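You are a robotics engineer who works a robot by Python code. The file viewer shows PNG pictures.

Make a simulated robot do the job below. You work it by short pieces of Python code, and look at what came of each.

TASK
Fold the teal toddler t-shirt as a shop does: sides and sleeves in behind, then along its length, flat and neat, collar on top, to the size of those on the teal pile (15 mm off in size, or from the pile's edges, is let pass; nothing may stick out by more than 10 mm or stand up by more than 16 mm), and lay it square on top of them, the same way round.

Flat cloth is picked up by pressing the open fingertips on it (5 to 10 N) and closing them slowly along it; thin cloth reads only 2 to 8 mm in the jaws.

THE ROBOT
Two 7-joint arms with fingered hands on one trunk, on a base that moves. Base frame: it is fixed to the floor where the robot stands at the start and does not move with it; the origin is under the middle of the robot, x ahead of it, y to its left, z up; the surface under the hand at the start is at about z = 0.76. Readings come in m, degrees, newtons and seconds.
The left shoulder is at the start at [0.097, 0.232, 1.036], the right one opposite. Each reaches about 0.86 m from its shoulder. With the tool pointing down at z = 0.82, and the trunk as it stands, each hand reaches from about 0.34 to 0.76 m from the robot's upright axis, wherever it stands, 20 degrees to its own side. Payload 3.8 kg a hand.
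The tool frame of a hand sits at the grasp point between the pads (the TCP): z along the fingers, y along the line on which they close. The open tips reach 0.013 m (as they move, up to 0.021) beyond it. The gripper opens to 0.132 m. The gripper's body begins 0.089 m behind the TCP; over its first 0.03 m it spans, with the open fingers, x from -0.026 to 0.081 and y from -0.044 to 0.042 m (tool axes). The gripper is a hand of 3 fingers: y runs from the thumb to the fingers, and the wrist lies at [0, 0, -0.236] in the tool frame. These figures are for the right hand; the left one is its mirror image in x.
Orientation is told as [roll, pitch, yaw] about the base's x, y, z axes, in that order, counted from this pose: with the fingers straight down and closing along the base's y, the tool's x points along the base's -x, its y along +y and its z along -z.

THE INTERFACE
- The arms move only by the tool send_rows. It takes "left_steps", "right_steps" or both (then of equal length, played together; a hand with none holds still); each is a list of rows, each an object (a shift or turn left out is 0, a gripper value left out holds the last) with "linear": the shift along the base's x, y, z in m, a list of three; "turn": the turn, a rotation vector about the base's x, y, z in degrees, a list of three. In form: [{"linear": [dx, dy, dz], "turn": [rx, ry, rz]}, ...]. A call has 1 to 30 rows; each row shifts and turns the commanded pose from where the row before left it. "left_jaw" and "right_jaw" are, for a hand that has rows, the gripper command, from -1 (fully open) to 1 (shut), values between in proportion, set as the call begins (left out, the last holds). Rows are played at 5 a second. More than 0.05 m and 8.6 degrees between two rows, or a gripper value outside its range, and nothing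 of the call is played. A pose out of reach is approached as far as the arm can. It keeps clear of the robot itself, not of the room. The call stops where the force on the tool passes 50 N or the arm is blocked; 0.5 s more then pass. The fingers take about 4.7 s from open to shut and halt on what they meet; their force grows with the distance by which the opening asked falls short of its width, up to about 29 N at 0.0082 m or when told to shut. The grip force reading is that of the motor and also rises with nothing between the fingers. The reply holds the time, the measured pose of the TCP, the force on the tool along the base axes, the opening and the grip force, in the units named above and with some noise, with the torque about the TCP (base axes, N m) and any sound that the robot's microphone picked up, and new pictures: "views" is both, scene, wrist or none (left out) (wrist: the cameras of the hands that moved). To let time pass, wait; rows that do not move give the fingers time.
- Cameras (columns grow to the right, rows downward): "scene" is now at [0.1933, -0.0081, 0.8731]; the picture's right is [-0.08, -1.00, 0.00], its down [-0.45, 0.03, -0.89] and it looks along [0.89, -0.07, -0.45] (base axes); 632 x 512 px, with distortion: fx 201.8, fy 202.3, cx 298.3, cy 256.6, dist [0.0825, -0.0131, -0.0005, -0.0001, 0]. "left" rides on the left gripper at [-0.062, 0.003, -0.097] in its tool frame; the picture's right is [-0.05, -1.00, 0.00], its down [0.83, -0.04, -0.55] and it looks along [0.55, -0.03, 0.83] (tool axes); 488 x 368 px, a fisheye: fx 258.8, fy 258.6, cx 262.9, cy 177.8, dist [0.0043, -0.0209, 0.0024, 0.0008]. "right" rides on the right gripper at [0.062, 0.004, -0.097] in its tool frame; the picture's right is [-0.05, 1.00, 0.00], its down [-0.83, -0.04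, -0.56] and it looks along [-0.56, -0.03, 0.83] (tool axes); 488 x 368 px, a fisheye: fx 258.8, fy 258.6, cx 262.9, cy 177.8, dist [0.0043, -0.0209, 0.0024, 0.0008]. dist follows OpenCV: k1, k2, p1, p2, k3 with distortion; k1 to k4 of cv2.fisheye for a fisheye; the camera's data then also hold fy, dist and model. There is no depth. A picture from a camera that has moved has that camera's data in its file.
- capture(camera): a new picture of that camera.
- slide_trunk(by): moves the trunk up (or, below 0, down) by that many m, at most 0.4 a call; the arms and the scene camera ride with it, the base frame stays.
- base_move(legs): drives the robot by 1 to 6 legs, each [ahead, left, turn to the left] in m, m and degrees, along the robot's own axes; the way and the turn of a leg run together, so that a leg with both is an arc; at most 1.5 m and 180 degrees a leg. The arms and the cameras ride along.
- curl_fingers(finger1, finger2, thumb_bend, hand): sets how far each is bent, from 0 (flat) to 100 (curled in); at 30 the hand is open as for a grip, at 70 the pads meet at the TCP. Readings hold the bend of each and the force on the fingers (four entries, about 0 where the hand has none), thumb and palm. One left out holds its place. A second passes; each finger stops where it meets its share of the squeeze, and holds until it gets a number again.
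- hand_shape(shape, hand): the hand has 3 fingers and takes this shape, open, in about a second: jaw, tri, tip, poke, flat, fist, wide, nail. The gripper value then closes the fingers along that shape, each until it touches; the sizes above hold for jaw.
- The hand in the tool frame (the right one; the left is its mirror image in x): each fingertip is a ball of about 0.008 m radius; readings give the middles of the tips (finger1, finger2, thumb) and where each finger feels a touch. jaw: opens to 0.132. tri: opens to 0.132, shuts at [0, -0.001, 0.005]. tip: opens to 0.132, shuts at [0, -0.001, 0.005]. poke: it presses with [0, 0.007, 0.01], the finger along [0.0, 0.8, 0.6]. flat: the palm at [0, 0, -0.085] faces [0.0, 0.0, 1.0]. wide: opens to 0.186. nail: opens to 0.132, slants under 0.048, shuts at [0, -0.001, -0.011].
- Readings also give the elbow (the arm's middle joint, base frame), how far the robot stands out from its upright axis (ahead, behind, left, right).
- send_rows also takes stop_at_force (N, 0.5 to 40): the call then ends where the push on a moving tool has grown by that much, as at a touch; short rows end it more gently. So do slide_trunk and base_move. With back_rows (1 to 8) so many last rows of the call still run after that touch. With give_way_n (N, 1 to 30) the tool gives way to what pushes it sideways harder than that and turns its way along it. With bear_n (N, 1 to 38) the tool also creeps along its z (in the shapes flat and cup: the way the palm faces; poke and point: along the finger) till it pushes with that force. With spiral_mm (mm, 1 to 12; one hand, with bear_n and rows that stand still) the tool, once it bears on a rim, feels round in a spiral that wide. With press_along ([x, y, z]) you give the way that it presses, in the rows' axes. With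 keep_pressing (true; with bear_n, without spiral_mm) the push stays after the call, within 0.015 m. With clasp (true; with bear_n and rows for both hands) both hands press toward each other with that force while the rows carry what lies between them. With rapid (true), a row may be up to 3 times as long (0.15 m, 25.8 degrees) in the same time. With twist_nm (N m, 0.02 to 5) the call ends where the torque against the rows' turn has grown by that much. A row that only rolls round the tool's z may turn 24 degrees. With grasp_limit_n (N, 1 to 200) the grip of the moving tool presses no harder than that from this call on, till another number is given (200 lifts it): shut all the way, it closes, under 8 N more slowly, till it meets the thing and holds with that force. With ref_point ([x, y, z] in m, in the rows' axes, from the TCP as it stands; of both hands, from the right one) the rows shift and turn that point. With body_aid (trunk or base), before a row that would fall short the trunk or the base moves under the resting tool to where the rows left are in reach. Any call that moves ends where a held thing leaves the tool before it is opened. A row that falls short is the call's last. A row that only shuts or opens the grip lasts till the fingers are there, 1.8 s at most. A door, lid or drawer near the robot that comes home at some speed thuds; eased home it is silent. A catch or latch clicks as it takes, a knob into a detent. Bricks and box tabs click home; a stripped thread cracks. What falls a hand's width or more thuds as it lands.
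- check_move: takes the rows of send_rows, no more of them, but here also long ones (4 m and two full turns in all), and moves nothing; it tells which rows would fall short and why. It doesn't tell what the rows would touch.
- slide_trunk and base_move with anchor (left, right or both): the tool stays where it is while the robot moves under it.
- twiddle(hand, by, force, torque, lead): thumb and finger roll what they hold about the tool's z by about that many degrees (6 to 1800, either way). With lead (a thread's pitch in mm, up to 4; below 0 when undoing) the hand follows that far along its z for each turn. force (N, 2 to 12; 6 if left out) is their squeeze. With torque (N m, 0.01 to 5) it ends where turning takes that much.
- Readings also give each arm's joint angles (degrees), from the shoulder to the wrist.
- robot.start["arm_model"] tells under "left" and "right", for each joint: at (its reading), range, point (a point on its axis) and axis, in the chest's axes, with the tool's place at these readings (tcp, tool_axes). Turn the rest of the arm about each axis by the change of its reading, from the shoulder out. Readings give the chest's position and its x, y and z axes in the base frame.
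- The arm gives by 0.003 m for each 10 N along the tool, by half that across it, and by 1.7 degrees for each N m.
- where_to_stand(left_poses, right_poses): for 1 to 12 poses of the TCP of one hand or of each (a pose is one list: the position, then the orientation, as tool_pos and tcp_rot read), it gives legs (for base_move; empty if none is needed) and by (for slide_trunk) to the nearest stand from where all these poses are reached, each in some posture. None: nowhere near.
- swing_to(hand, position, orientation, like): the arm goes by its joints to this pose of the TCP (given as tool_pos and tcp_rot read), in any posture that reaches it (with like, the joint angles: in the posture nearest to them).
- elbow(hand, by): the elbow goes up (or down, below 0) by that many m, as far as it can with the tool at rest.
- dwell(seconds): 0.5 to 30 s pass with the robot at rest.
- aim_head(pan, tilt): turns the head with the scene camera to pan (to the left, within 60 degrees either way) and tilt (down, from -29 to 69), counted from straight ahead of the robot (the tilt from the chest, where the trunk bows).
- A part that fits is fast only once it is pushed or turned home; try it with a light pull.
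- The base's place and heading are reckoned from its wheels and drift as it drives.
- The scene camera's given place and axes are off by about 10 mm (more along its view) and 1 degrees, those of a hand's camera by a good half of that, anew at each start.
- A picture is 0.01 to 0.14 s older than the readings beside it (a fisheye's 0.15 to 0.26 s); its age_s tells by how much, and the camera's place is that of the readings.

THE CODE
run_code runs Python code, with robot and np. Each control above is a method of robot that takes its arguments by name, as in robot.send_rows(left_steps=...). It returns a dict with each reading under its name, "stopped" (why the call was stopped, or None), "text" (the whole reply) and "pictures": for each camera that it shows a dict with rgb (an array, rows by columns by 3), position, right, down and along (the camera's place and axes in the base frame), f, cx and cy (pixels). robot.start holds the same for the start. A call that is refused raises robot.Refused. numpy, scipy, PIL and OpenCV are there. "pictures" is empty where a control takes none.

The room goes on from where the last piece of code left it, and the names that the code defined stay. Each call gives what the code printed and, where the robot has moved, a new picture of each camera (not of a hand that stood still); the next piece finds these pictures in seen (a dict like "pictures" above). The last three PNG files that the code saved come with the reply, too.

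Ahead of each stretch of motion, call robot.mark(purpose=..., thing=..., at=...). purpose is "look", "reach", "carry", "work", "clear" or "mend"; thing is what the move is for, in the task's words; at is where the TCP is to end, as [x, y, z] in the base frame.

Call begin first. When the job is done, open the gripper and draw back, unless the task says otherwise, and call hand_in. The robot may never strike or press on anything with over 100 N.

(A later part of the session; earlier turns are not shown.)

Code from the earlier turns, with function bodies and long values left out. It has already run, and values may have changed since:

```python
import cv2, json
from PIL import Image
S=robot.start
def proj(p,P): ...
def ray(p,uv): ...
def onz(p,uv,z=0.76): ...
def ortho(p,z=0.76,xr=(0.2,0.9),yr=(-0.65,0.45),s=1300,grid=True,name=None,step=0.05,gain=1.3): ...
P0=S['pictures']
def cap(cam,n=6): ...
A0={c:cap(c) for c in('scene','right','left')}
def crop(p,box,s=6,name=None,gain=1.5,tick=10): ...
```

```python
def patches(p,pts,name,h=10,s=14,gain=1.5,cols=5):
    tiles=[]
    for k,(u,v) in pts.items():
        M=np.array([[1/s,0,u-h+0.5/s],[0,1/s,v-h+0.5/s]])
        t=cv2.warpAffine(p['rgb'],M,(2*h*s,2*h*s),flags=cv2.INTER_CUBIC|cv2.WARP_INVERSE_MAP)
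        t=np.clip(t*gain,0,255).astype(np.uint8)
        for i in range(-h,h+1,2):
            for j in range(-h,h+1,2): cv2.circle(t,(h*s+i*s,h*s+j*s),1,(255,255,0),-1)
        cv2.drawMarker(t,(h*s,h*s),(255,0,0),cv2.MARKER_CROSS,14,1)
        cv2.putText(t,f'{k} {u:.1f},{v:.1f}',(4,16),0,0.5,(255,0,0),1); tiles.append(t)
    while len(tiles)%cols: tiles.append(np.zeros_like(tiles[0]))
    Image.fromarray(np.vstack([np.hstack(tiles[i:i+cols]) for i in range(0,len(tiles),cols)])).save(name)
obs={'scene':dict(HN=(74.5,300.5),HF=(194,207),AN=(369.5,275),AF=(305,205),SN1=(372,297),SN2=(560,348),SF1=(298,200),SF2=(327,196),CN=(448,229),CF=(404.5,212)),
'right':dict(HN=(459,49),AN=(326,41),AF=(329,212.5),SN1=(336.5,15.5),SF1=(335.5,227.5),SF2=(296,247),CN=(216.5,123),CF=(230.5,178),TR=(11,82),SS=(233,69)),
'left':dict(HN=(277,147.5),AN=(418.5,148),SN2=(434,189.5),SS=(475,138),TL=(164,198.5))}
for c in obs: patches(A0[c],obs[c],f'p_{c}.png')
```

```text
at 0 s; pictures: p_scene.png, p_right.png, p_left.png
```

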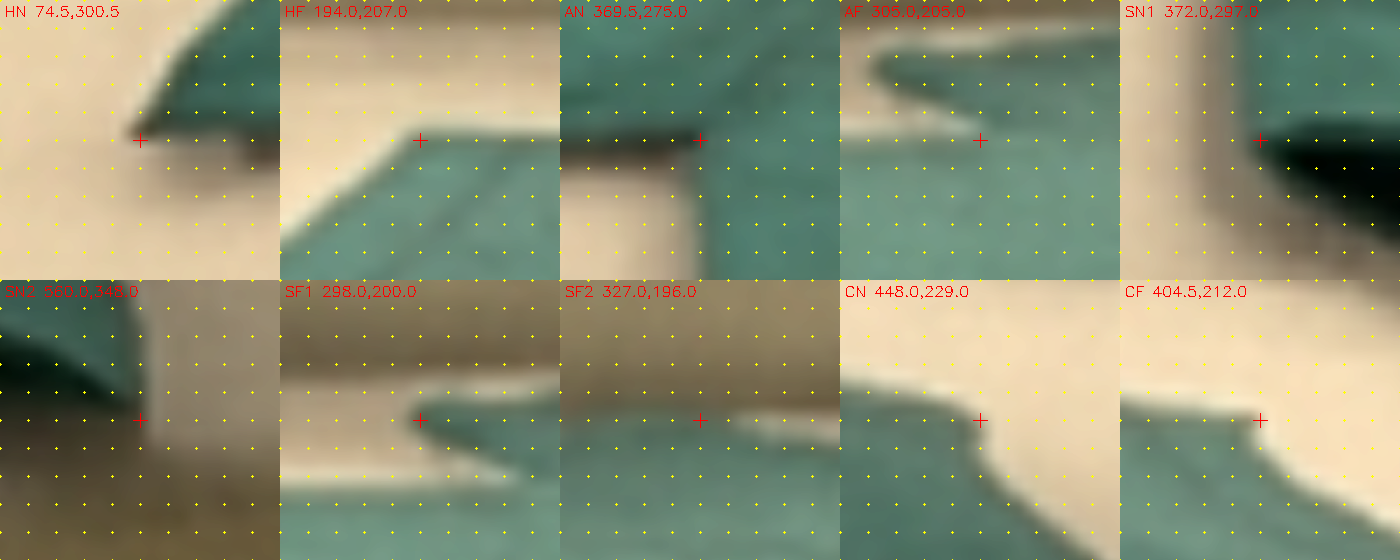

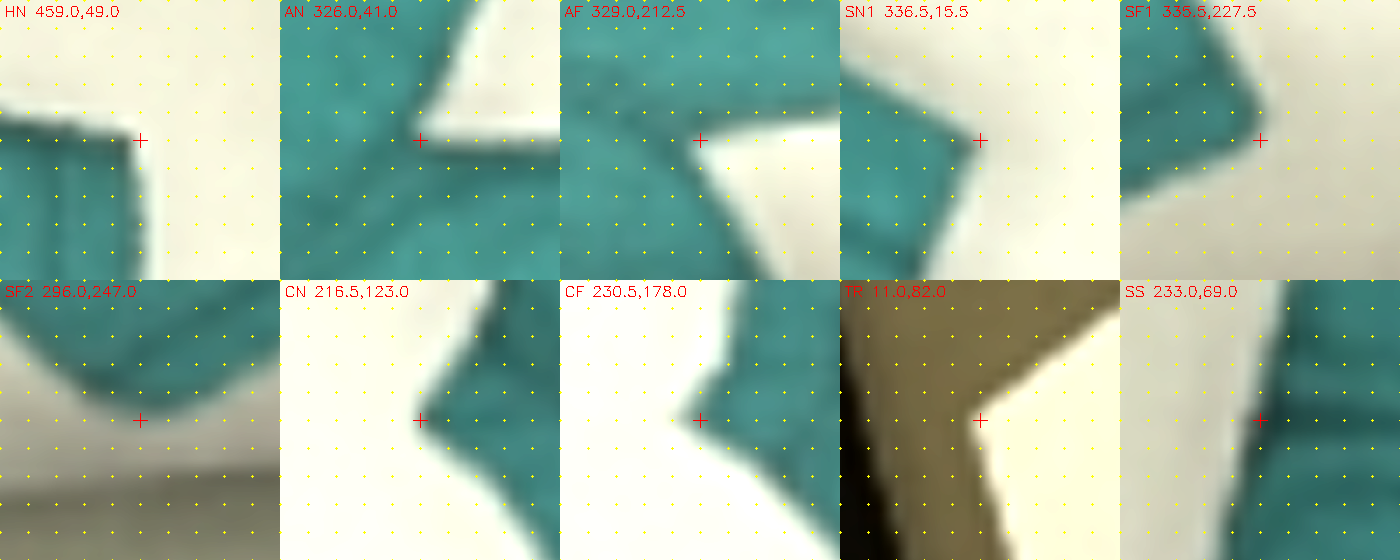

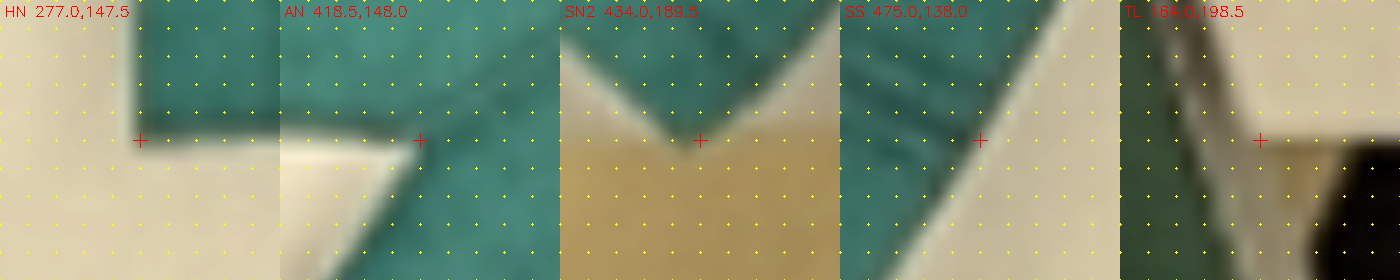

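```python
from scipy.optimize import least_squares
from scipy.spatial.transform import Rotation as Rot
obs={'scene':dict(HN=(73.3,300.2),HF=(193.3,206.6),AN=(369.3,275.5),AF=(306,204.8),SN1=(371.5,297),SN2=(560.3,347.8),SF1=(297,199.7),CN=(448.5,229),CF=(404.3,211.7)),
'right':dict(HN=(458.6,48.6),AN=(325.2,41.2),AF=(328,212.7),SN1=(336.6,15.3),SF1=(336.2,227),CN=(216,123.2),CF=(228.7,177.8),SS=(232.4,69)),
'left':dict(HN=(276.4,148.3),AN=(419,148.2),SN2=(433,190.8),SS=(475,138))}
def adj(p,e):
    q=dict(p); B=np.stack([p['right'],p['down'],p['along']],1)
    u,_,vt=np.linalg.svd(B); B=u@vt
    q['position']=p['position']+B@e[:3]
    B2=B@Rot.from_rotvec(e[3:6]).as_matrix()
    q['right'],q['down'],q['along']=B2.T
    return q
names=sorted({k for c in obs for k in obs[c]})
cams=['scene','right','left']
sig={'scene':np.r_[.006,.006,.012,[np.radians(.7)]*3],'right':np.r_[.004,.004,.007,[np.radians(.5)]*3],'left':np.r_[.004,.004,.007,[np.radians(.5)]*3]}
def res(x,zs=0.01):
    r=[(x[18]-0.763)/zs]
    for i,c in enumerate(cams):
        e=x[6*i:6*i+6]; r+=list(e/sig[c]); q=adj(A0[c],e)
        for k,uv in obs[c].items():
            j=names.index(k); r+=list((proj(q,[x[19+2*j],x[20+2*j],x[18]])-uv)/0.5)
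    return np.array(r)
x0=np.r_[np.zeros(18),0.76,np.concatenate([[onz(A0[c],obs[c][k])[0,:2] for c in cams[::-1] if k in obs[c]][0] for k in names])]
for zs in (0.01,0.002):
    sol=least_squares(res,x0,args=(zs,),x_scale=0.01); x=sol.x
    print('cost',sol.cost,'z',x[18])
    for i,c in enumerate(cams): print(c,np.round(x[6*i:6*i+3]*1000,1),np.round(np.degrees(x[6*i+3:6*i+6]),2))
    for j,k in enumerate(names): print(k,np.round(x[19+2*j:21+2*j],4))
```

```text
cost 29.62571454252382 z 0.759869709554738
scene [-3.5  7.6 15.1] [-0.1   0.27 -0.16]
right [ 2.7 -0.3 -7. ] [-0.24  0.82 -0.06]
left [ 4.4  0.6 -8.2] [0.04 0.67 0.5 ]
AF [ 0.6634 -0.0616]
AN [ 0.361  -0.0856]
CF [ 0.5753 -0.2379]
CN [ 0.4762 -0.2463]
HF [0.6441 0.1746]
HN [0.3429 0.1468]
SF1 [ 0.7037 -0.0417]
SN1 [ 0.326  -0.0723]
SN2 [ 0.2788 -0.1578]
SS [ 0.3974 -0.2137]
cost 29.82840682642064 z 0.7624600622808286
scene [-3.6  5.4 14.8] [-0.1   0.27 -0.15]
right [ 3.3 -0.  -7.5] [-0.26  0.86 -0.03]
left [ 4.9  1.4 -8.4] [-0.01  0.71  0.52]
AF [ 0.6619 -0.0613]
AN [ 0.361  -0.0852]
CF [ 0.574  -0.2367]
CN [ 0.4754 -0.2451]
HF [0.6429 0.1738]
HN [0.343  0.1461]
SF1 [ 0.702  -0.0416]
SN1 [ 0.3261 -0.0719]
SN2 [ 0.2792 -0.157 ]
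SS [ 0.3972 -0.2126]
at 0 s; pictures: none, as the robot has not moved
```

```python
E={c:x[6*i:6*i+6].copy() for i,c in enumerate(cams)}
C0={c:adj(A0[c],E[c]) for c in cams}
def tri(lst):
    Am=np.zeros((3,3));b=np.zeros(3)
    for p,uv in lst:
        d=ray(p,[uv])[0]; M=np.eye(3)-np.outer(d,d); Am+=M;b+=M@p['position']
    X=np.linalg.solve(Am,b)
    return np.round(X,4),[np.round(proj(p,X)-uv,1) for p,uv in lst]
print('far-left top',tri([(C0['scene'],(408.5,187.5)),(C0['right'],(199,239.5))]))
print('near-left top',tri([(C0['scene'],(470,197)),(C0['right'],(174,171))]))
print('near-left bottom',tri([(C0['scene'],(469,216)),(C0['right'],(174.5,156.5))]))
print('near-right top',tri([(C0['scene'],(566,193)),(C0['right'],(94.5,180))]))
print('near-right bottom',tri([(C0['scene'],(568,212)),(C0['right'],(99,163))]))
print('sun',tri([(C0['scene'],(466,186.3)),(C0['right'],(149.5,221))]))
a=ortho(C0['right'],0.797,(0.45,0.8),(-0.6,-0.25),2000,step=0.025)
b=ortho(C0['right'],0.763,(0.45,0.8),(-0.6,-0.25),2000,step=0.025)
Image.fromarray(np.hstack([a,b])).save('a.png')
ortho(C0['right'],0.762,(0.2,0.85),(-0.8,0.4),1200,name='b.png');
```

```text
far-left top (array([ 0.6959, -0.308 ,  0.7877]), [array([0.3, 0.1]), array([0.3, 0.2])])
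near-left top (array([ 0.5361, -0.315 ,  0.7937]), [array([0., 0.]), array([0., 0.])])
near-left bottom (array([ 0.5276, -0.3199,  0.7641]), [array([1. , 0.2]), array([0.6, 0.5])])
near-right top (array([ 0.5444, -0.4786,  0.7928]), [array([-1.3, -0.1]), array([-0.5, -0.5])])
near-right bottom (array([ 0.5259, -0.4757,  0.7659]), [array([-1. , -0.1]), array([-0.4, -0.3])])
sun (array([ 0.6391, -0.3925,  0.7949]), [array([-0.4, -0.1]), array([-0.3, -0.2])])
at 0 s; pictures: a.png, b.png
```

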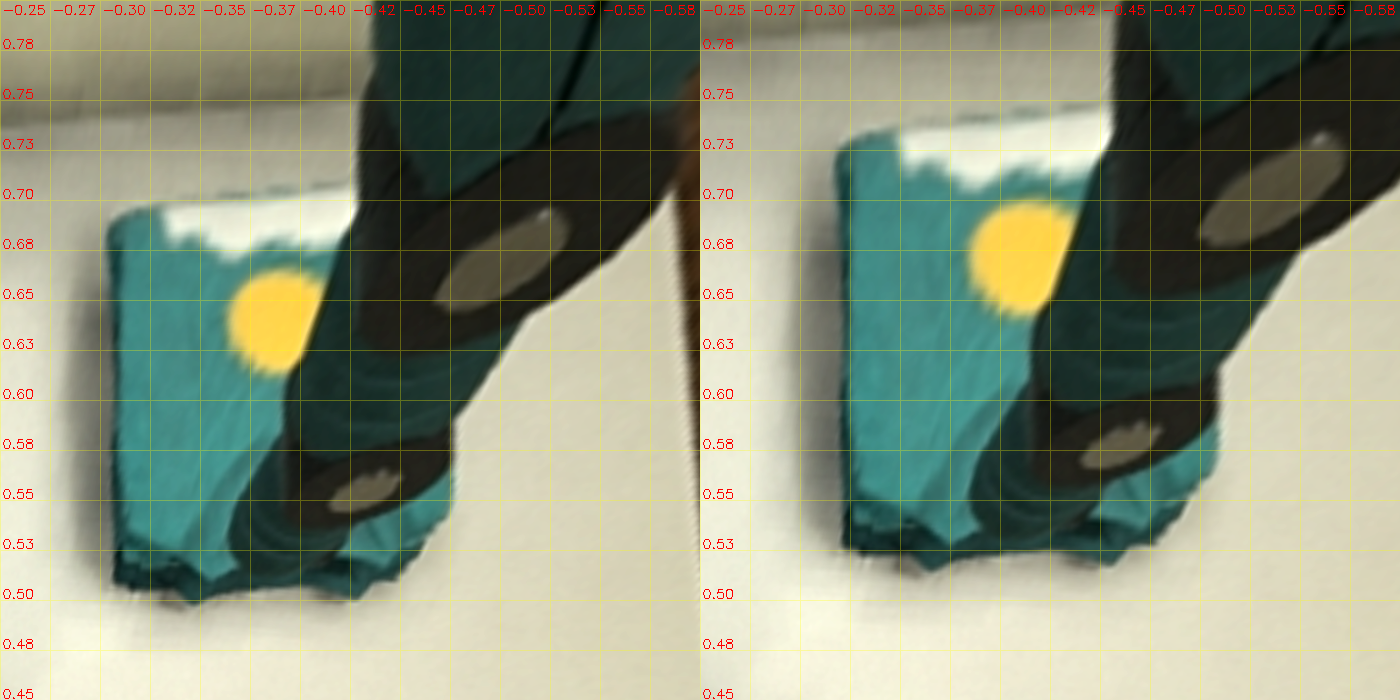

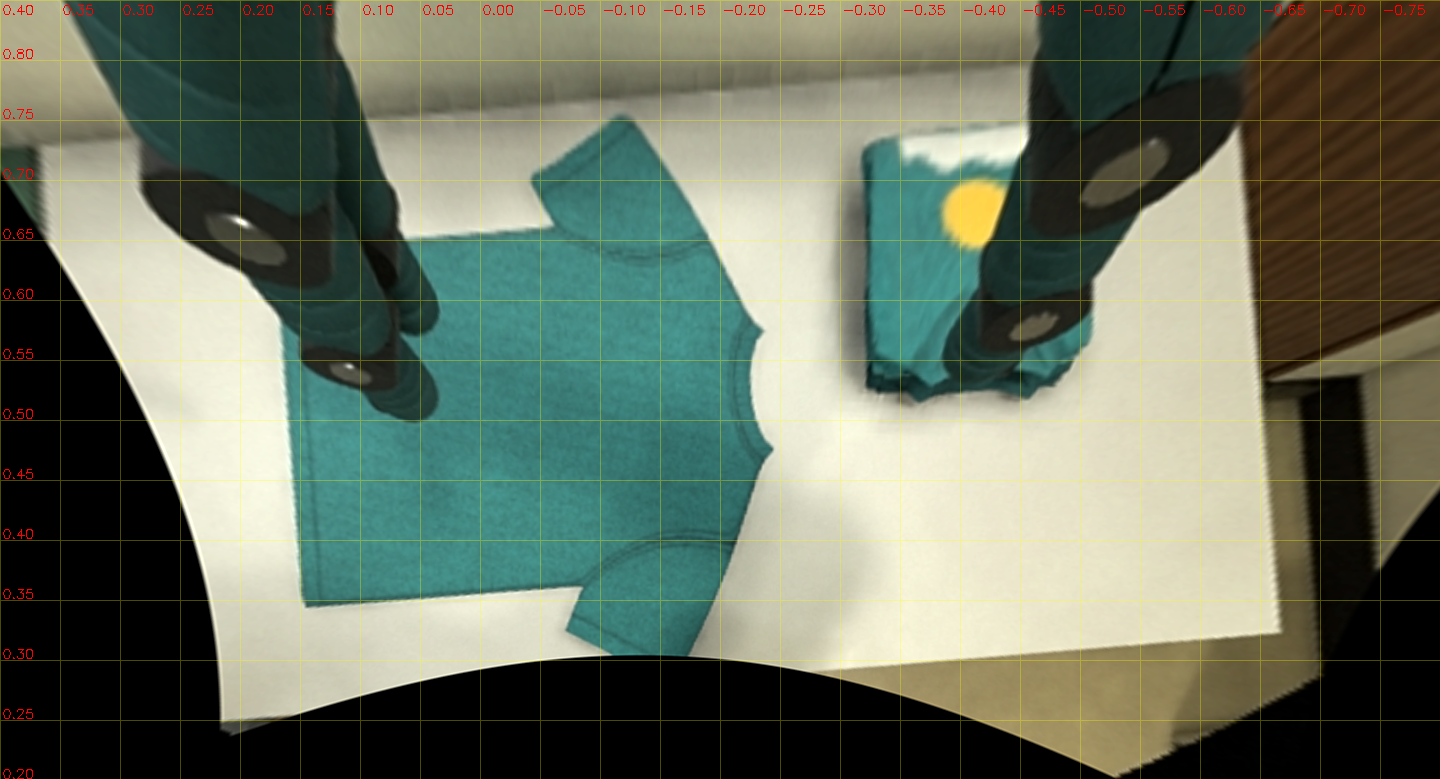

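```python
R0=np.diag([-1.,1,-1])
def Rof(rpy): return Rot.from_euler('xyz',rpy,degrees=True).as_matrix()@R0
def rpyof(R): return Rot.from_matrix(R@R0.T).as_euler('xyz',degrees=True)
TH=4.8
O=np.array([0.493,0.160,0]); U=np.array([np.sin(np.radians(TH)),-np.cos(np.radians(TH)),0]); V=np.array([np.cos(np.radians(TH)),np.sin(np.radians(TH)),0]); Z=np.array([0,0,1.])
def W(u,v,z): return O+u*U+v*V+z*Z
def UV(P): d=np.asarray(P)[...,:2]-O[:2]; return np.stack([d@U[:2],d@V[:2]],-1)
def Rl(lean,yaw=0):
    # lean>0: hand body goes toward +v (wall)
    return Rot.from_rotvec(-U*np.radians(lean)).as_matrix()@Rof([0,0,TH+yaw])
last=dict(S)
def pose(h): return np.array(last[h+'_tool_pos']),Rof(last[h+'_tcp_rot'])
def longrows(h,way,start=None):
    p,R=start or pose(h); rows=[]
    for q,Q in way:
        rows.append(dict(linear=list(map(float,q-p)),turn=list(map(float,Rot.from_matrix(Q@R.T).as_rotvec(degrees=True))))); p,R=q,Q
    return rows
def chk(L=None,R=None):
    kw={}
    if L: kw['left_steps']=longrows('left',L)
    if R: kw['right_steps']=longrows('right',R)
    r=robot.check_move(**kw); print(r['text']); return r
print(np.round(Rl(30)[:,2],2))
r=chk([(W(.03,-.138,.80),Rl(0)),(W(.03,-.138,.775),Rl(0)),(W(.03,-.085,.83),Rl(20)),(W(.03,-.03,.785),Rl(45))],
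    [(W(.27,-.2,.80),Rl(0)),(W(.27,-.2,.775),Rl(0)),(W(.27,-.085,.88),Rl(20)),(W(.27,.03,.785),Rl(40))])
print({k:v for k,v in r.items() if k not in('text','pictures')})
chk([(W(.03,-.138,.80),Rl(-30)),(W(.03,-.138,.775),Rl(-30)),(W(.03,-.085,.83),Rl(20)),(W(.03,-.03,.785),Rl(60))],
    [(W(.27,-.2,.80),Rl(-20)),(W(.27,-.2,.775),Rl(-20)),(W(.27,-.085,.88),Rl(20)),(W(.27,.03,.785),Rl(50))])
chk([(W(.03,.138,.80),Rl(0)),(W(.03,.138,.775),Rl(0)),(W(.03,.085,.83),Rl(-35)),(W(.03,.03,.785),Rl(-70))],
    [(W(.27,.19,.80),Rl(0)),(W(.27,.19,.775),Rl(0)),(W(.27,.085,.88),Rl(-20)),(W(.27,-.03,.785),Rl(-45))]);
```

```text
[-0.5  -0.04 -0.87]
every row is in reach
left fingertips at the last pose, as now bent (base frame): [[0.464, 0.202, 0.773], [0.447, 0.2, 0.79], [0.469, 0.052, 0.782]]
right fingertips at the last pose, as now bent (base frame): [[0.527, -0.034, 0.789], [0.545, -0.032, 0.773], [0.549, -0.181, 0.782]]
{'stopped': None, 'every row is in reach': '', 'left fingertips at the last pose, as now bent (base frame)': [[0.464, 0.202, 0.773], [0.447, 0.2, 0.79], [0.469, 0.052, 0.782]], 'right fingertips at the last pose, as now bent (base frame)': [[0.527, -0.034, 0.789], [0.545, -0.032, 0.773], [0.549, -0.181, 0.782]]}
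left hand would fall short: row 1, 2, 3 (row 1: joint 4 at its end (1 is at the shoulder); short by 0.083 m and 12.0 degrees; another posture of the arm reaches the last pose; with body_aid the robot looks for a place from which the rows are in reach)
right hand would fall short: row 1, 2, 3, 4 (row 1: joint 4 at its end (1 is at the shoulder); short by 0.11 m and 9.0 degrees; no clear posture reaches the last pose from here; it does with the base 0.1 m ahead and 0.0 to the left; it does with the tool turned by [15.0, -20.0, -16.0] degrees about the base axes; with body_aid the robot looks for a place from which the rows are in reach)
left fingertips at the last pose, as now bent (base frame): [[0.461, 0.201, 0.772], [0.449, 0.2, 0.793], [0.468, 0.052, 0.783]]
right fingertips at the last pose, as now bent (base frame): [[0.528, -0.034, 0.791], [0.543, -0.032, 0.773], [0.549, -0.182, 0.783]]
every row is in reach
left fingertips at the last pose, as now bent (base frame): [[0.528, 0.207, 0.795], [0.52, 0.206, 0.772], [0.536, 0.058, 0.784]]
right fingertips at the last pose, as now bent (base frame): [[0.475, -0.038, 0.773], [0.492, -0.037, 0.79], [0.495, -0.186, 0.782]]
at 0 s; pictures: scene
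```

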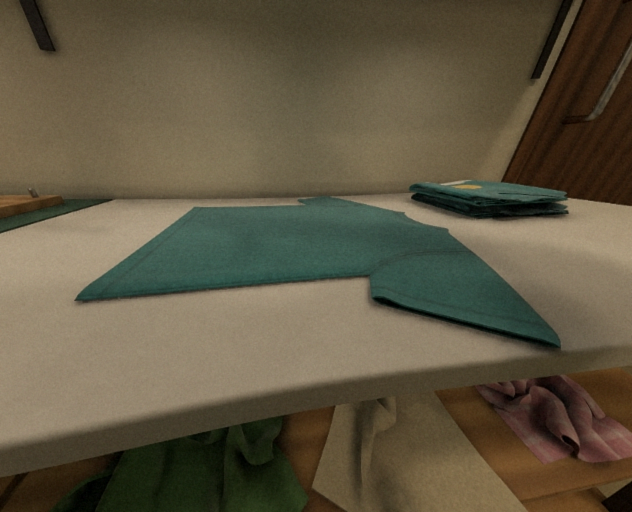

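```python
from scipy.spatial.transform import Slerp
LOG=[]
def upd(r):
    global last
    last={**last,**{k:v for k,v in r.items() if k not in('pictures',)}}
    LOG.append(r); return r
def show(r=None,hs=('left','right')):
    r=r or last
    print('t',r.get('time_s'),'stopped',r.get('stopped'))
    for h in hs:
        if h+'_tool_pos' in r:
            print(h,r[h+'_tool_pos'],'uv',np.round(UV(r[h+'_tool_pos']),4),r[h+'_tcp_rot'],'F',r[h+'_contact_force'],'w',r[h+'_grip_width'],'g',r[h+'_grip_force'],'\n   ff',r.get(h+'_finger forces'),'tips',r.get(h+'_fingertips'),'\n   q',r.get(h+'_joint angles'),'elb',r.get(h+'_elbow'))
def jaw(w): return float(np.clip(1-2*w/0.132,-1,1))
def torows(poses,start):
    p,R=start; rows=[]
    for q,Q in poses:
        rows.append(dict(linear=[float(a) for a in q-p],turn=[float(a) for a in Rot.from_matrix(Q@R.T).as_rotvec(degrees=True)])); p,R=q,Q
    return rows
def ease(n,a=True,b=True):
    t=np.arange(1,n+1)/n
    if a and b: return 0.5*t+0.5*(0.5-0.5*np.cos(np.pi*t))
    return t
def line(A,B,n,e=True):
    sl=Slerp([0,1],Rot.from_matrix([A[1],B[1]]))
    return [(A[0]+(B[0]-A[0])*t,sl(min(t,1)).as_matrix()) for t in (ease(n) if e else np.arange(1,n+1)/n)]
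def send(L=None,R=None,**kw):
    if L is not None: kw['left_steps']=torows(L,pose('left'))
    if R is not None: kw['right_steps']=torows(R,pose('right'))
    return upd(robot.send_rows(**kw))
cuffN=np.array([-0.832,0.554]); axN=np.array([0.554,0.832])*np.array([-1,1])
print(np.round(Rl(0,90),2),np.round(Rl(0,124),2),sep='\n')
chk([(W(.015,-.13,.83),Rl(0,90)),(W(.015,-.13,.775),Rl(0,90)),(W(.015,-.085,.81),Rl(20,90)),(W(.015,-.05,.785),Rl(45,90))],
    [(W(.265,-.21,.83),Rl(0,124)),(W(.265,-.21,.775),Rl(0,124)),(W(.265,-.085,.88),Rl(20,100)),(W(.265,.035,.785),Rl(35,70))]);
chk([(W(.015,-.13,.83),Rl(0,90)),(W(.015,-.13,.775),Rl(0,90)),(W(.015,-.085,.81),Rl(20,90)),(W(.015,-.05,.785),Rl(55,90))],
    [(W(.265,-.21,.83),Rl(0,105)),(W(.265,-.21,.775),Rl(0,105)),(W(.265,-.085,.88),Rl(20,90)),(W(.265,.035,.785),Rl(40,75))]);
```

```text
[[ 0.08 -1.    0.  ]
 [-1.   -0.08  0.  ]
 [ 0.    0.   -1.  ]]
[[ 0.63 -0.78  0.  ]
 [-0.78 -0.63  0.  ]
 [ 0.    0.   -1.  ]]
right hand would fall short: row 1, 2 (row 1: joint 4, 6 at its end (1 is at the shoulder); short by 0.012 m and 7.0 degrees; another posture of the arm reaches the last pose; with body_aid the robot looks for a place from which the rows are in reach)
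left fingertips at the last pose, as now bent (base frame): [[0.388, 0.148, 0.834], [0.39, 0.124, 0.834], [0.494, 0.145, 0.729]]
right fingertips at the last pose, as now bent (base frame): [[0.486, -0.092, 0.823], [0.491, -0.069, 0.818], [0.608, -0.122, 0.741]]
right hand would fall short: row 1, 2, 4 (row 1: joint 4, 6 at its end (1 is at the shoulder); short by 0.012 m and 6.0 degrees; another posture of the arm reaches the last pose; with body_aid the robot looks for a place from which the rows are in reach)
left fingertips at the last pose, as now bent (base frame): [[0.397, 0.149, 0.843], [0.399, 0.125, 0.843], [0.484, 0.144, 0.721]]
right fingertips at the last pose, as now bent (base frame): [[0.489, -0.098, 0.829], [0.492, -0.075, 0.825], [0.605, -0.116, 0.735]]
at 0 s; pictures: scene
```

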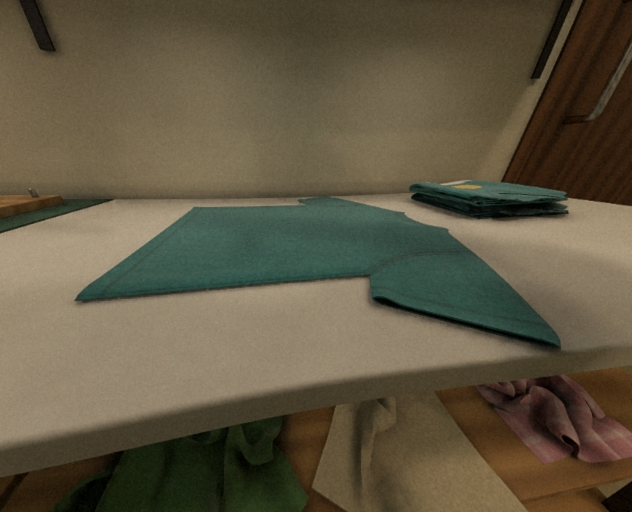

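```python
def pl(way): return [[float(a) for a in p]+[float(a) for a in rpyof(R)] for p,R in way]
Ln=[(W(.015,-.13,.83),Rl(0,90)),(W(.015,-.13,.775),Rl(0,90)),(W(.015,-.05,.785),Rl(50,90))]
Rn=[(W(.265,-.21,.83),Rl(0,115)),(W(.265,-.21,.775),Rl(0,115)),(W(.265,.035,.785),Rl(35,75))]
Lf=[(W(.015,.13,.83),Rl(0,90)),(W(.015,.13,.775),Rl(0,90)),(W(.015,.05,.785),Rl(-50,90))]
Rf=[(W(.265,.20,.83),Rl(0,75)),(W(.265,.20,.775),Rl(0,75)),(W(.265,-.035,.785),Rl(-45,105))]
for a,b in((Ln,Rn),(Lf,Rf),(Ln+Lf,Rn+Rf)):
    print(robot.where_to_stand(left_poses=pl(a),right_poses=pl(b))['text'])
chk(Lf,Rf)
for yw in (-56,-75,-90):
    chk(None,[(W(.265,-.21,.83),Rl(0,yw)),(W(.265,-.21,.775),Rl(0,yw)),(W(.265,-.085,.88),Rl(20,-90)),(W(.265,.035,.785),Rl(35,-105))])
```

```text
legs: []
by: -0.2
legs: [[0.075, -0.15, 0.0], [0.0, 0.0, 15.0]]
by: 0.0
legs: None
by: None
right hand would fall short: row 1, 2 (row 1: the arm is stretched; short by 0.012 m and 2.0 degrees; another posture of the arm reaches the last pose; with body_aid the robot looks for a place from which the rows are in reach)
left fingertips at the last pose, as now bent (base frame): [[0.499, 0.157, 0.725], [0.501, 0.133, 0.725], [0.595, 0.153, 0.84]]
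right fingertips at the last pose, as now bent (base frame): [[0.438, -0.141, 0.733], [0.432, -0.119, 0.729], [0.533, -0.083, 0.833]]
right hand would fall short: row 1, 2 (row 1: joint 1, 4 at its end (1 is at the shoulder); short by 0.013 m and 3.0 degrees; another posture of the arm reaches the last pose; with body_aid the robot looks for a place from which the rows are in reach)
right fingertips at the last pose, as now bent (base frame): [[0.609, -0.104, 0.738], [0.606, -0.127, 0.742], [0.487, -0.087, 0.823]]
right hand would fall short: row 1, 2 (row 1: joint 1, 4 at its end (1 is at the shoulder); short by 0.013 m and 4.0 degrees; another posture of the arm reaches the last pose; with body_aid the robot looks for a place from which the rows are in reach)
right fingertips at the last pose, as now bent (base frame): [[0.609, -0.104, 0.738], [0.606, -0.127, 0.742], [0.487, -0.087, 0.823]]
right hand would fall short: row 1, 2 (row 1: joint 1, 4 at its end (1 is at the shoulder); short by 0.015 m and 6.0 degrees; another posture of the arm reaches the last pose; with body_aid the robot looks for a place from which the rows are in reach)
right fingertips at the last pose, as now bent (base frame): [[0.609, -0.104, 0.738], [0.606, -0.127, 0.742], [0.487, -0.087, 0.823]]
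at 0 s; pictures: scene
```

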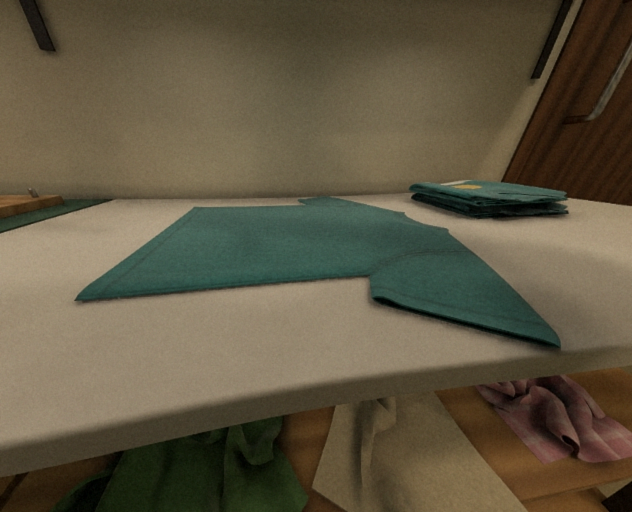

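```python
def sh(way,d): return [(p+np.array(d),R) for p,R in way]
def chk2(L=None,R=None,d=(0,0,0)):
    kw={}
    if L: kw['left_steps']=longrows('left',sh(L,d))
    if R: kw['right_steps']=longrows('right',sh(R,d))
    r=robot.check_move(**kw); print('   '+' | '.join(l[:170] for l in r['text'].split('\n') if 'fingertips' not in l))
pull=0.06
for b,s_ in((0.06,0),(0.08,0),(0.10,0),(0.06,0.05),(0.08,0.05),(0.08,-0.05)):
  for ln in (30,40):
    print(b,s_,ln)
    chk2([(W(.015,-.13,.83),Rl(0,90)),(W(.015,-.13,.775),Rl(0,90)),(W(.015,-.13-pull,.79),Rl(0,90)),(W(.015,-.085-pull,.81),Rl(20,90)),(W(.015,-.05-pull,.785),Rl(50,90))],
    [(W(.265,-.21,.83),Rl(0,115)),(W(.265,-.21,.775),Rl(0,115)),(W(.265,-.21-pull,.80),Rl(0,115)),(W(.265,-.085-pull,.88),Rl(15,95)),(W(.265,.035-pull,.785),Rl(ln,70))],(b,s_,0))
```

```text
0.06 0 30
   right hand would fall short: row 3 (row 3: joint 4 at its end (1 is at the shoulder); short by 0.018 m and 0.0 degrees; another posture of the arm reaches the last pose; 
0.06 0 40
   right hand would fall short: row 3, 5 (row 3: joint 4 at its end (1 is at the shoulder); short by 0.018 m and 0.0 degrees; another posture of the arm reaches the last pos
0.08 0 30
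   every row is in reach
0.08 0 40
   right hand would fall short: row 5 (row 5: joint 6 at its end (1 is at the shoulder); short by 0.017 m and 4.0 degrees; no clear posture reaches the last pose from here; 
0.1 0 30
   every row is in reach
0.1 0 40
   right hand would fall short: row 5 (row 5: joint 6 at its end (1 is at the shoulder); short by 0.029 m and 7.0 degrees; no clear posture reaches the last pose from here; 
0.06 0.05 30
   every row is in reach
0.06 0.05 40
   right hand would fall short: row 5 (row 5: joint 6 at its end (1 is at the shoulder); short by 0.01 m and 2.0 degrees; no clear posture reaches the last pose from here; i
0.08 0.05 30
   every row is in reach
0.08 0.05 40
   right hand would fall short: row 5 (row 5: joint 6 at its end (1 is at the shoulder); short by 0.026 m and 6.0 degrees; no clear posture reaches the last pose from here; 
0.08 -0.05 30
   right hand would fall short: row 3 (row 3: joint 4 at its end (1 is at the shoulder); short by 0.017 m and 0.0 degrees; another posture of the arm reaches the last pose; 
0.08 -0.05 40
   right hand would fall short: row 3, 5 (row 3: joint 4 at its end (1 is at the shoulder); short by 0.017 m and 0.0 degrees; no clear posture reaches the last pose from her
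at 0 s; pictures: scene
```

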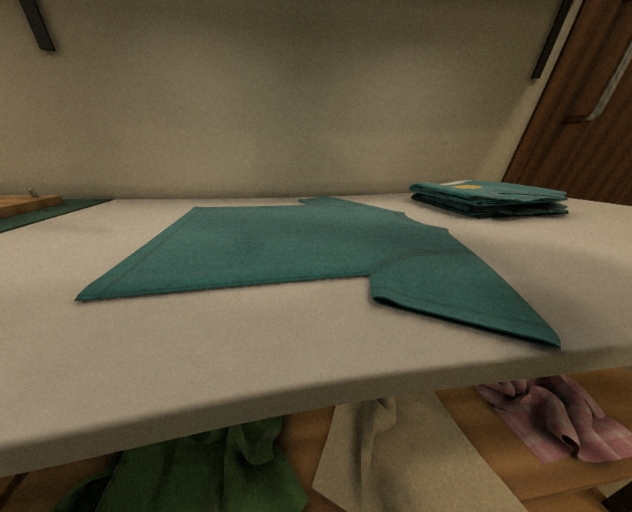

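```python
robot.mark(purpose='reach',thing='teal toddler t-shirt',at=[0.372,0.13,0.981])
r=upd(robot.base_move(legs=[[-0.07,-0.05,0]])); show(); print(r['robot x, y, heading'])
A1={c:cap(c) for c in cams}
C1={c:adj(A1[c],E[c]) for c in cams}
a=ortho(C1['right'],0.793,(0.45,0.8),(-0.6,-0.25),2000,step=0.025)
b=ortho(C1['right'],0.763,(0.45,0.8),(-0.6,-0.25),2000,step=0.025)
Image.fromarray(np.hstack([a,b])).save('a.png')
ortho(C1['right'],0.762,(0.2,0.85),(-0.8,0.4),1200,name='b.png');
```

```text
t 1.5 stopped None
left [0.3731, 0.1302, 0.9814] uv [ 0.0197 -0.122 ] [0.2, 0.2, 0.5] F [-0.3, 0.1, -0.1] w 0.132 g 0.0 
   ff [0.1, 0.0, 0.0, 0.1, 0.0, 0.0] tips [[-0.0124, 0.0738, 0.0047], [0.012, 0.0733, 0.0052], [-0.0004, -0.075, 0.004]] 
   q [138.6, 76.9, -77.3, 112.6, -63.0, 98.8, -21.0] elb [0.2421, 0.392, 1.1599]
right [0.3361, -0.2289, 1.0136] uv [ 0.3744 -0.1889] [-0.5, 0.1, -0.3] F [0.2, 0.2, 0.0] w 0.132 g 0.0 
   ff [0.0, 0.1, 0.0, 0.0, 0.1, 0.1] tips [[0.0118, 0.074, 0.0054], [-0.0116, 0.0743, 0.0049], [-0.0005, -0.0746, 0.0042]] 
   q [152.1, 79.4, -86.5, 116.2, 124.5, -97.7, -19.7] elb [0.2139, -0.494, 1.1958]
[-0.0673, -0.0491, 0.2]
at 1 s; pictures: scene, right, left, a.png, b.png
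```

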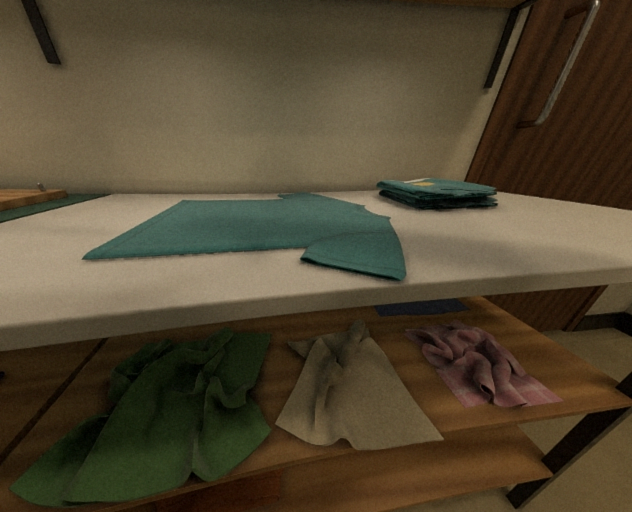

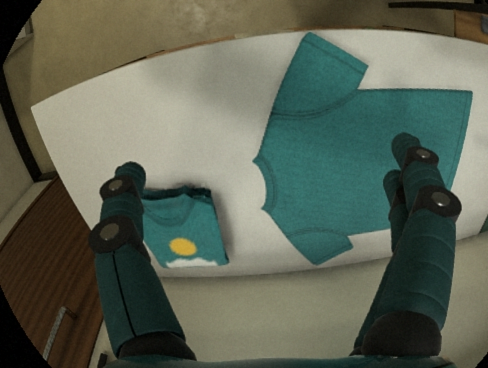

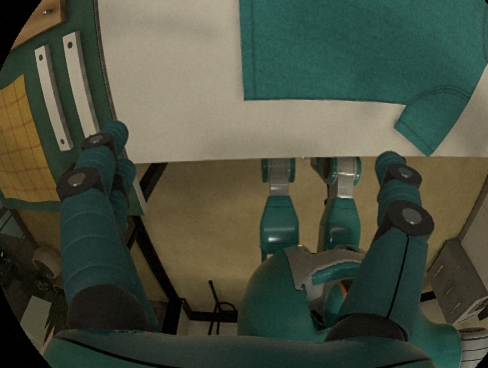

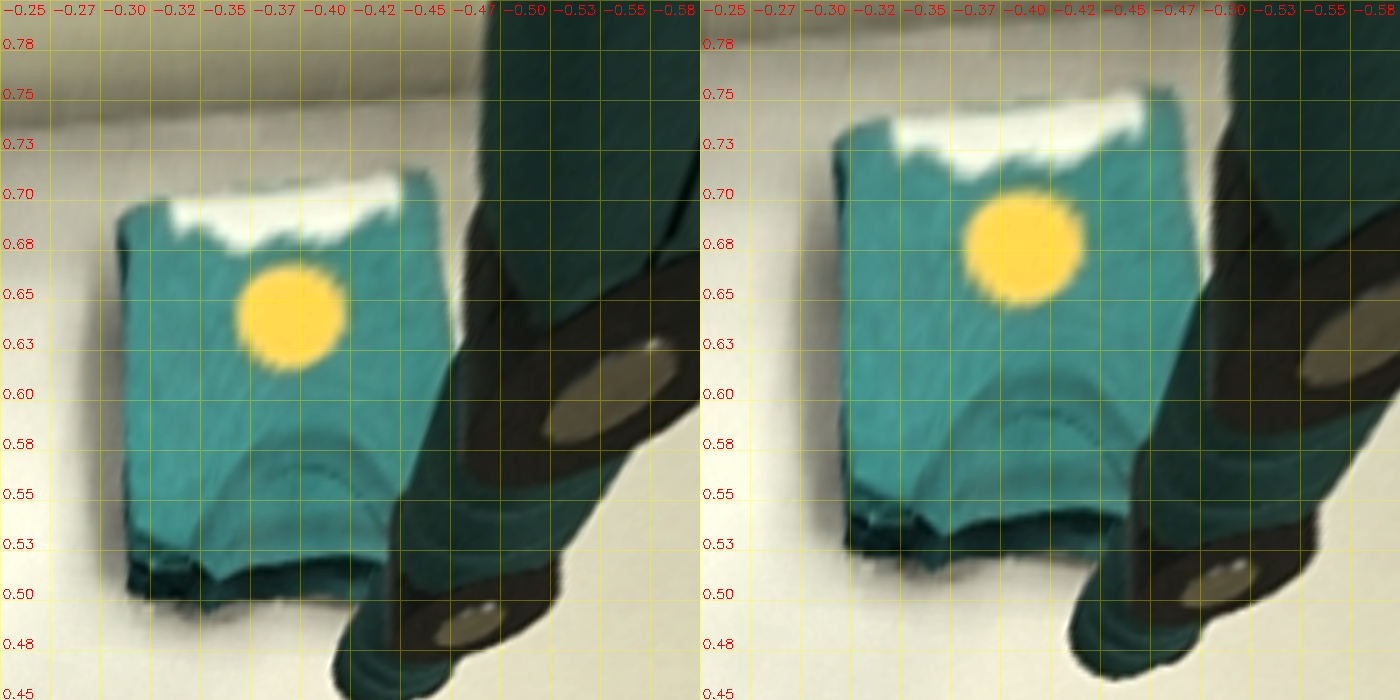

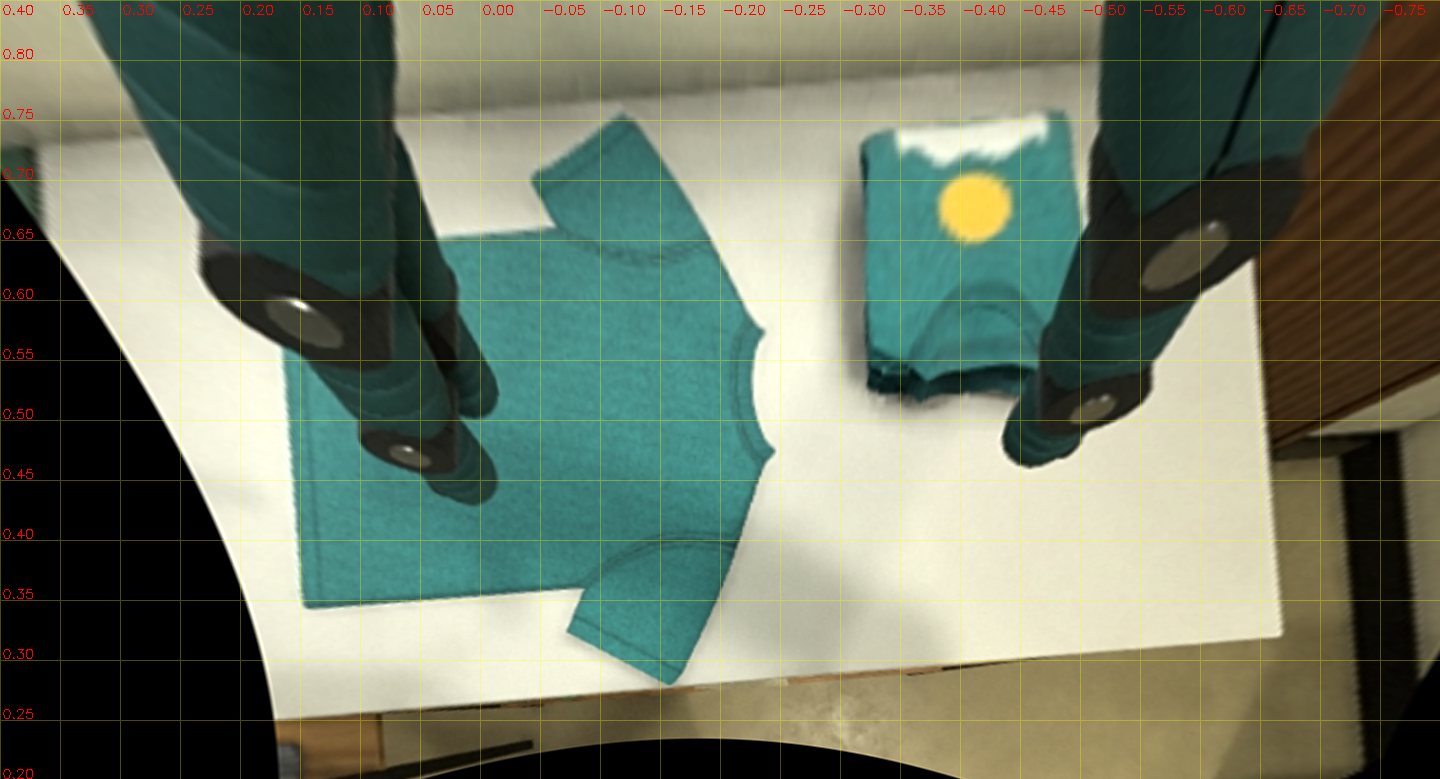

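```python
d=ray(C1['scene'],[(515,8)])[0]; print('shelf',C1['scene']['position']+d*(0.81-C1['scene']['position'][0])/d[0])
gL=(W(.018,-.1295,.82),Rl(0,90)); gR=(np.array([0.310,-0.1455,0.82]),Rof([0,0,63]))
chk2([gL],[gR])
robot.mark(purpose='reach',thing='near side and sleeve of the teal t-shirt',at=[float(a) for a in gR[0]])
r=send(line(pose('left'),gL,18),line(pose('right'),gR,18),left_jaw=jaw(0.034),right_jaw=jaw(0.034)); show()
A2={c:cap(c) for c in cams}
C2={c:adj(A2[c],E[c]) for c in cams}
a=ortho(C2['left'],0.763,(0.25,0.5),(-0.05,0.22),2600,step=0.025)
b=ortho(C2['right'],0.763,(0.25,0.5),(-0.25,0.02),2600,step=0.025)
Image.fromarray(np.hstack([a,b])).save('a.png')
Image.fromarray(np.hstack([crop(A2[c],(0,0,488,368),2,gain=1.2,tick=20) for c in('left','right')])).save('b.png')
```

```text
shelf [ 0.81       -0.60723131  1.14044696]
   every row is in reach
t 5.5 stopped None
left [0.3656, 0.132, 0.8194] uv [ 0.0172 -0.1293] [0.0, 0.0, 94.9] F [-0.1, -0.1, 0.0] w 0.0345 g 0.1 
   ff [0.1, 0.1, 0.0, 0.0, 0.0, 0.1] tips [[-0.0123, 0.0238, 0.0054], [0.0123, 0.0247, 0.0046], [-0.0006, -0.0261, 0.0041]] 
   q [128.1, 77.1, -92.7, 124.6, -79.7, 77.1, 77.9] elb [0.253, 0.402, 1.1169]
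right [0.3094, -0.1453, 0.82] uv [ 0.2889 -0.2085] [-0.2, 0.1, 63.3] F [-0.4, 0.1, 0.1] w 0.034 g 0.1 
   ff [0.0, 0.1, 0.0, 0.1, 0.0, 0.0] tips [[0.0119, 0.0255, 0.0045], [-0.012, 0.0249, 0.0049], [-0.0009, -0.0263, 0.0044]] 
   q [130.4, 63.0, -89.6, 130.8, 99.6, -76.5, -59.3] elb [0.3, -0.436, 1.121]
at 5 s; pictures: scene, right, left, a.png, b.png
```

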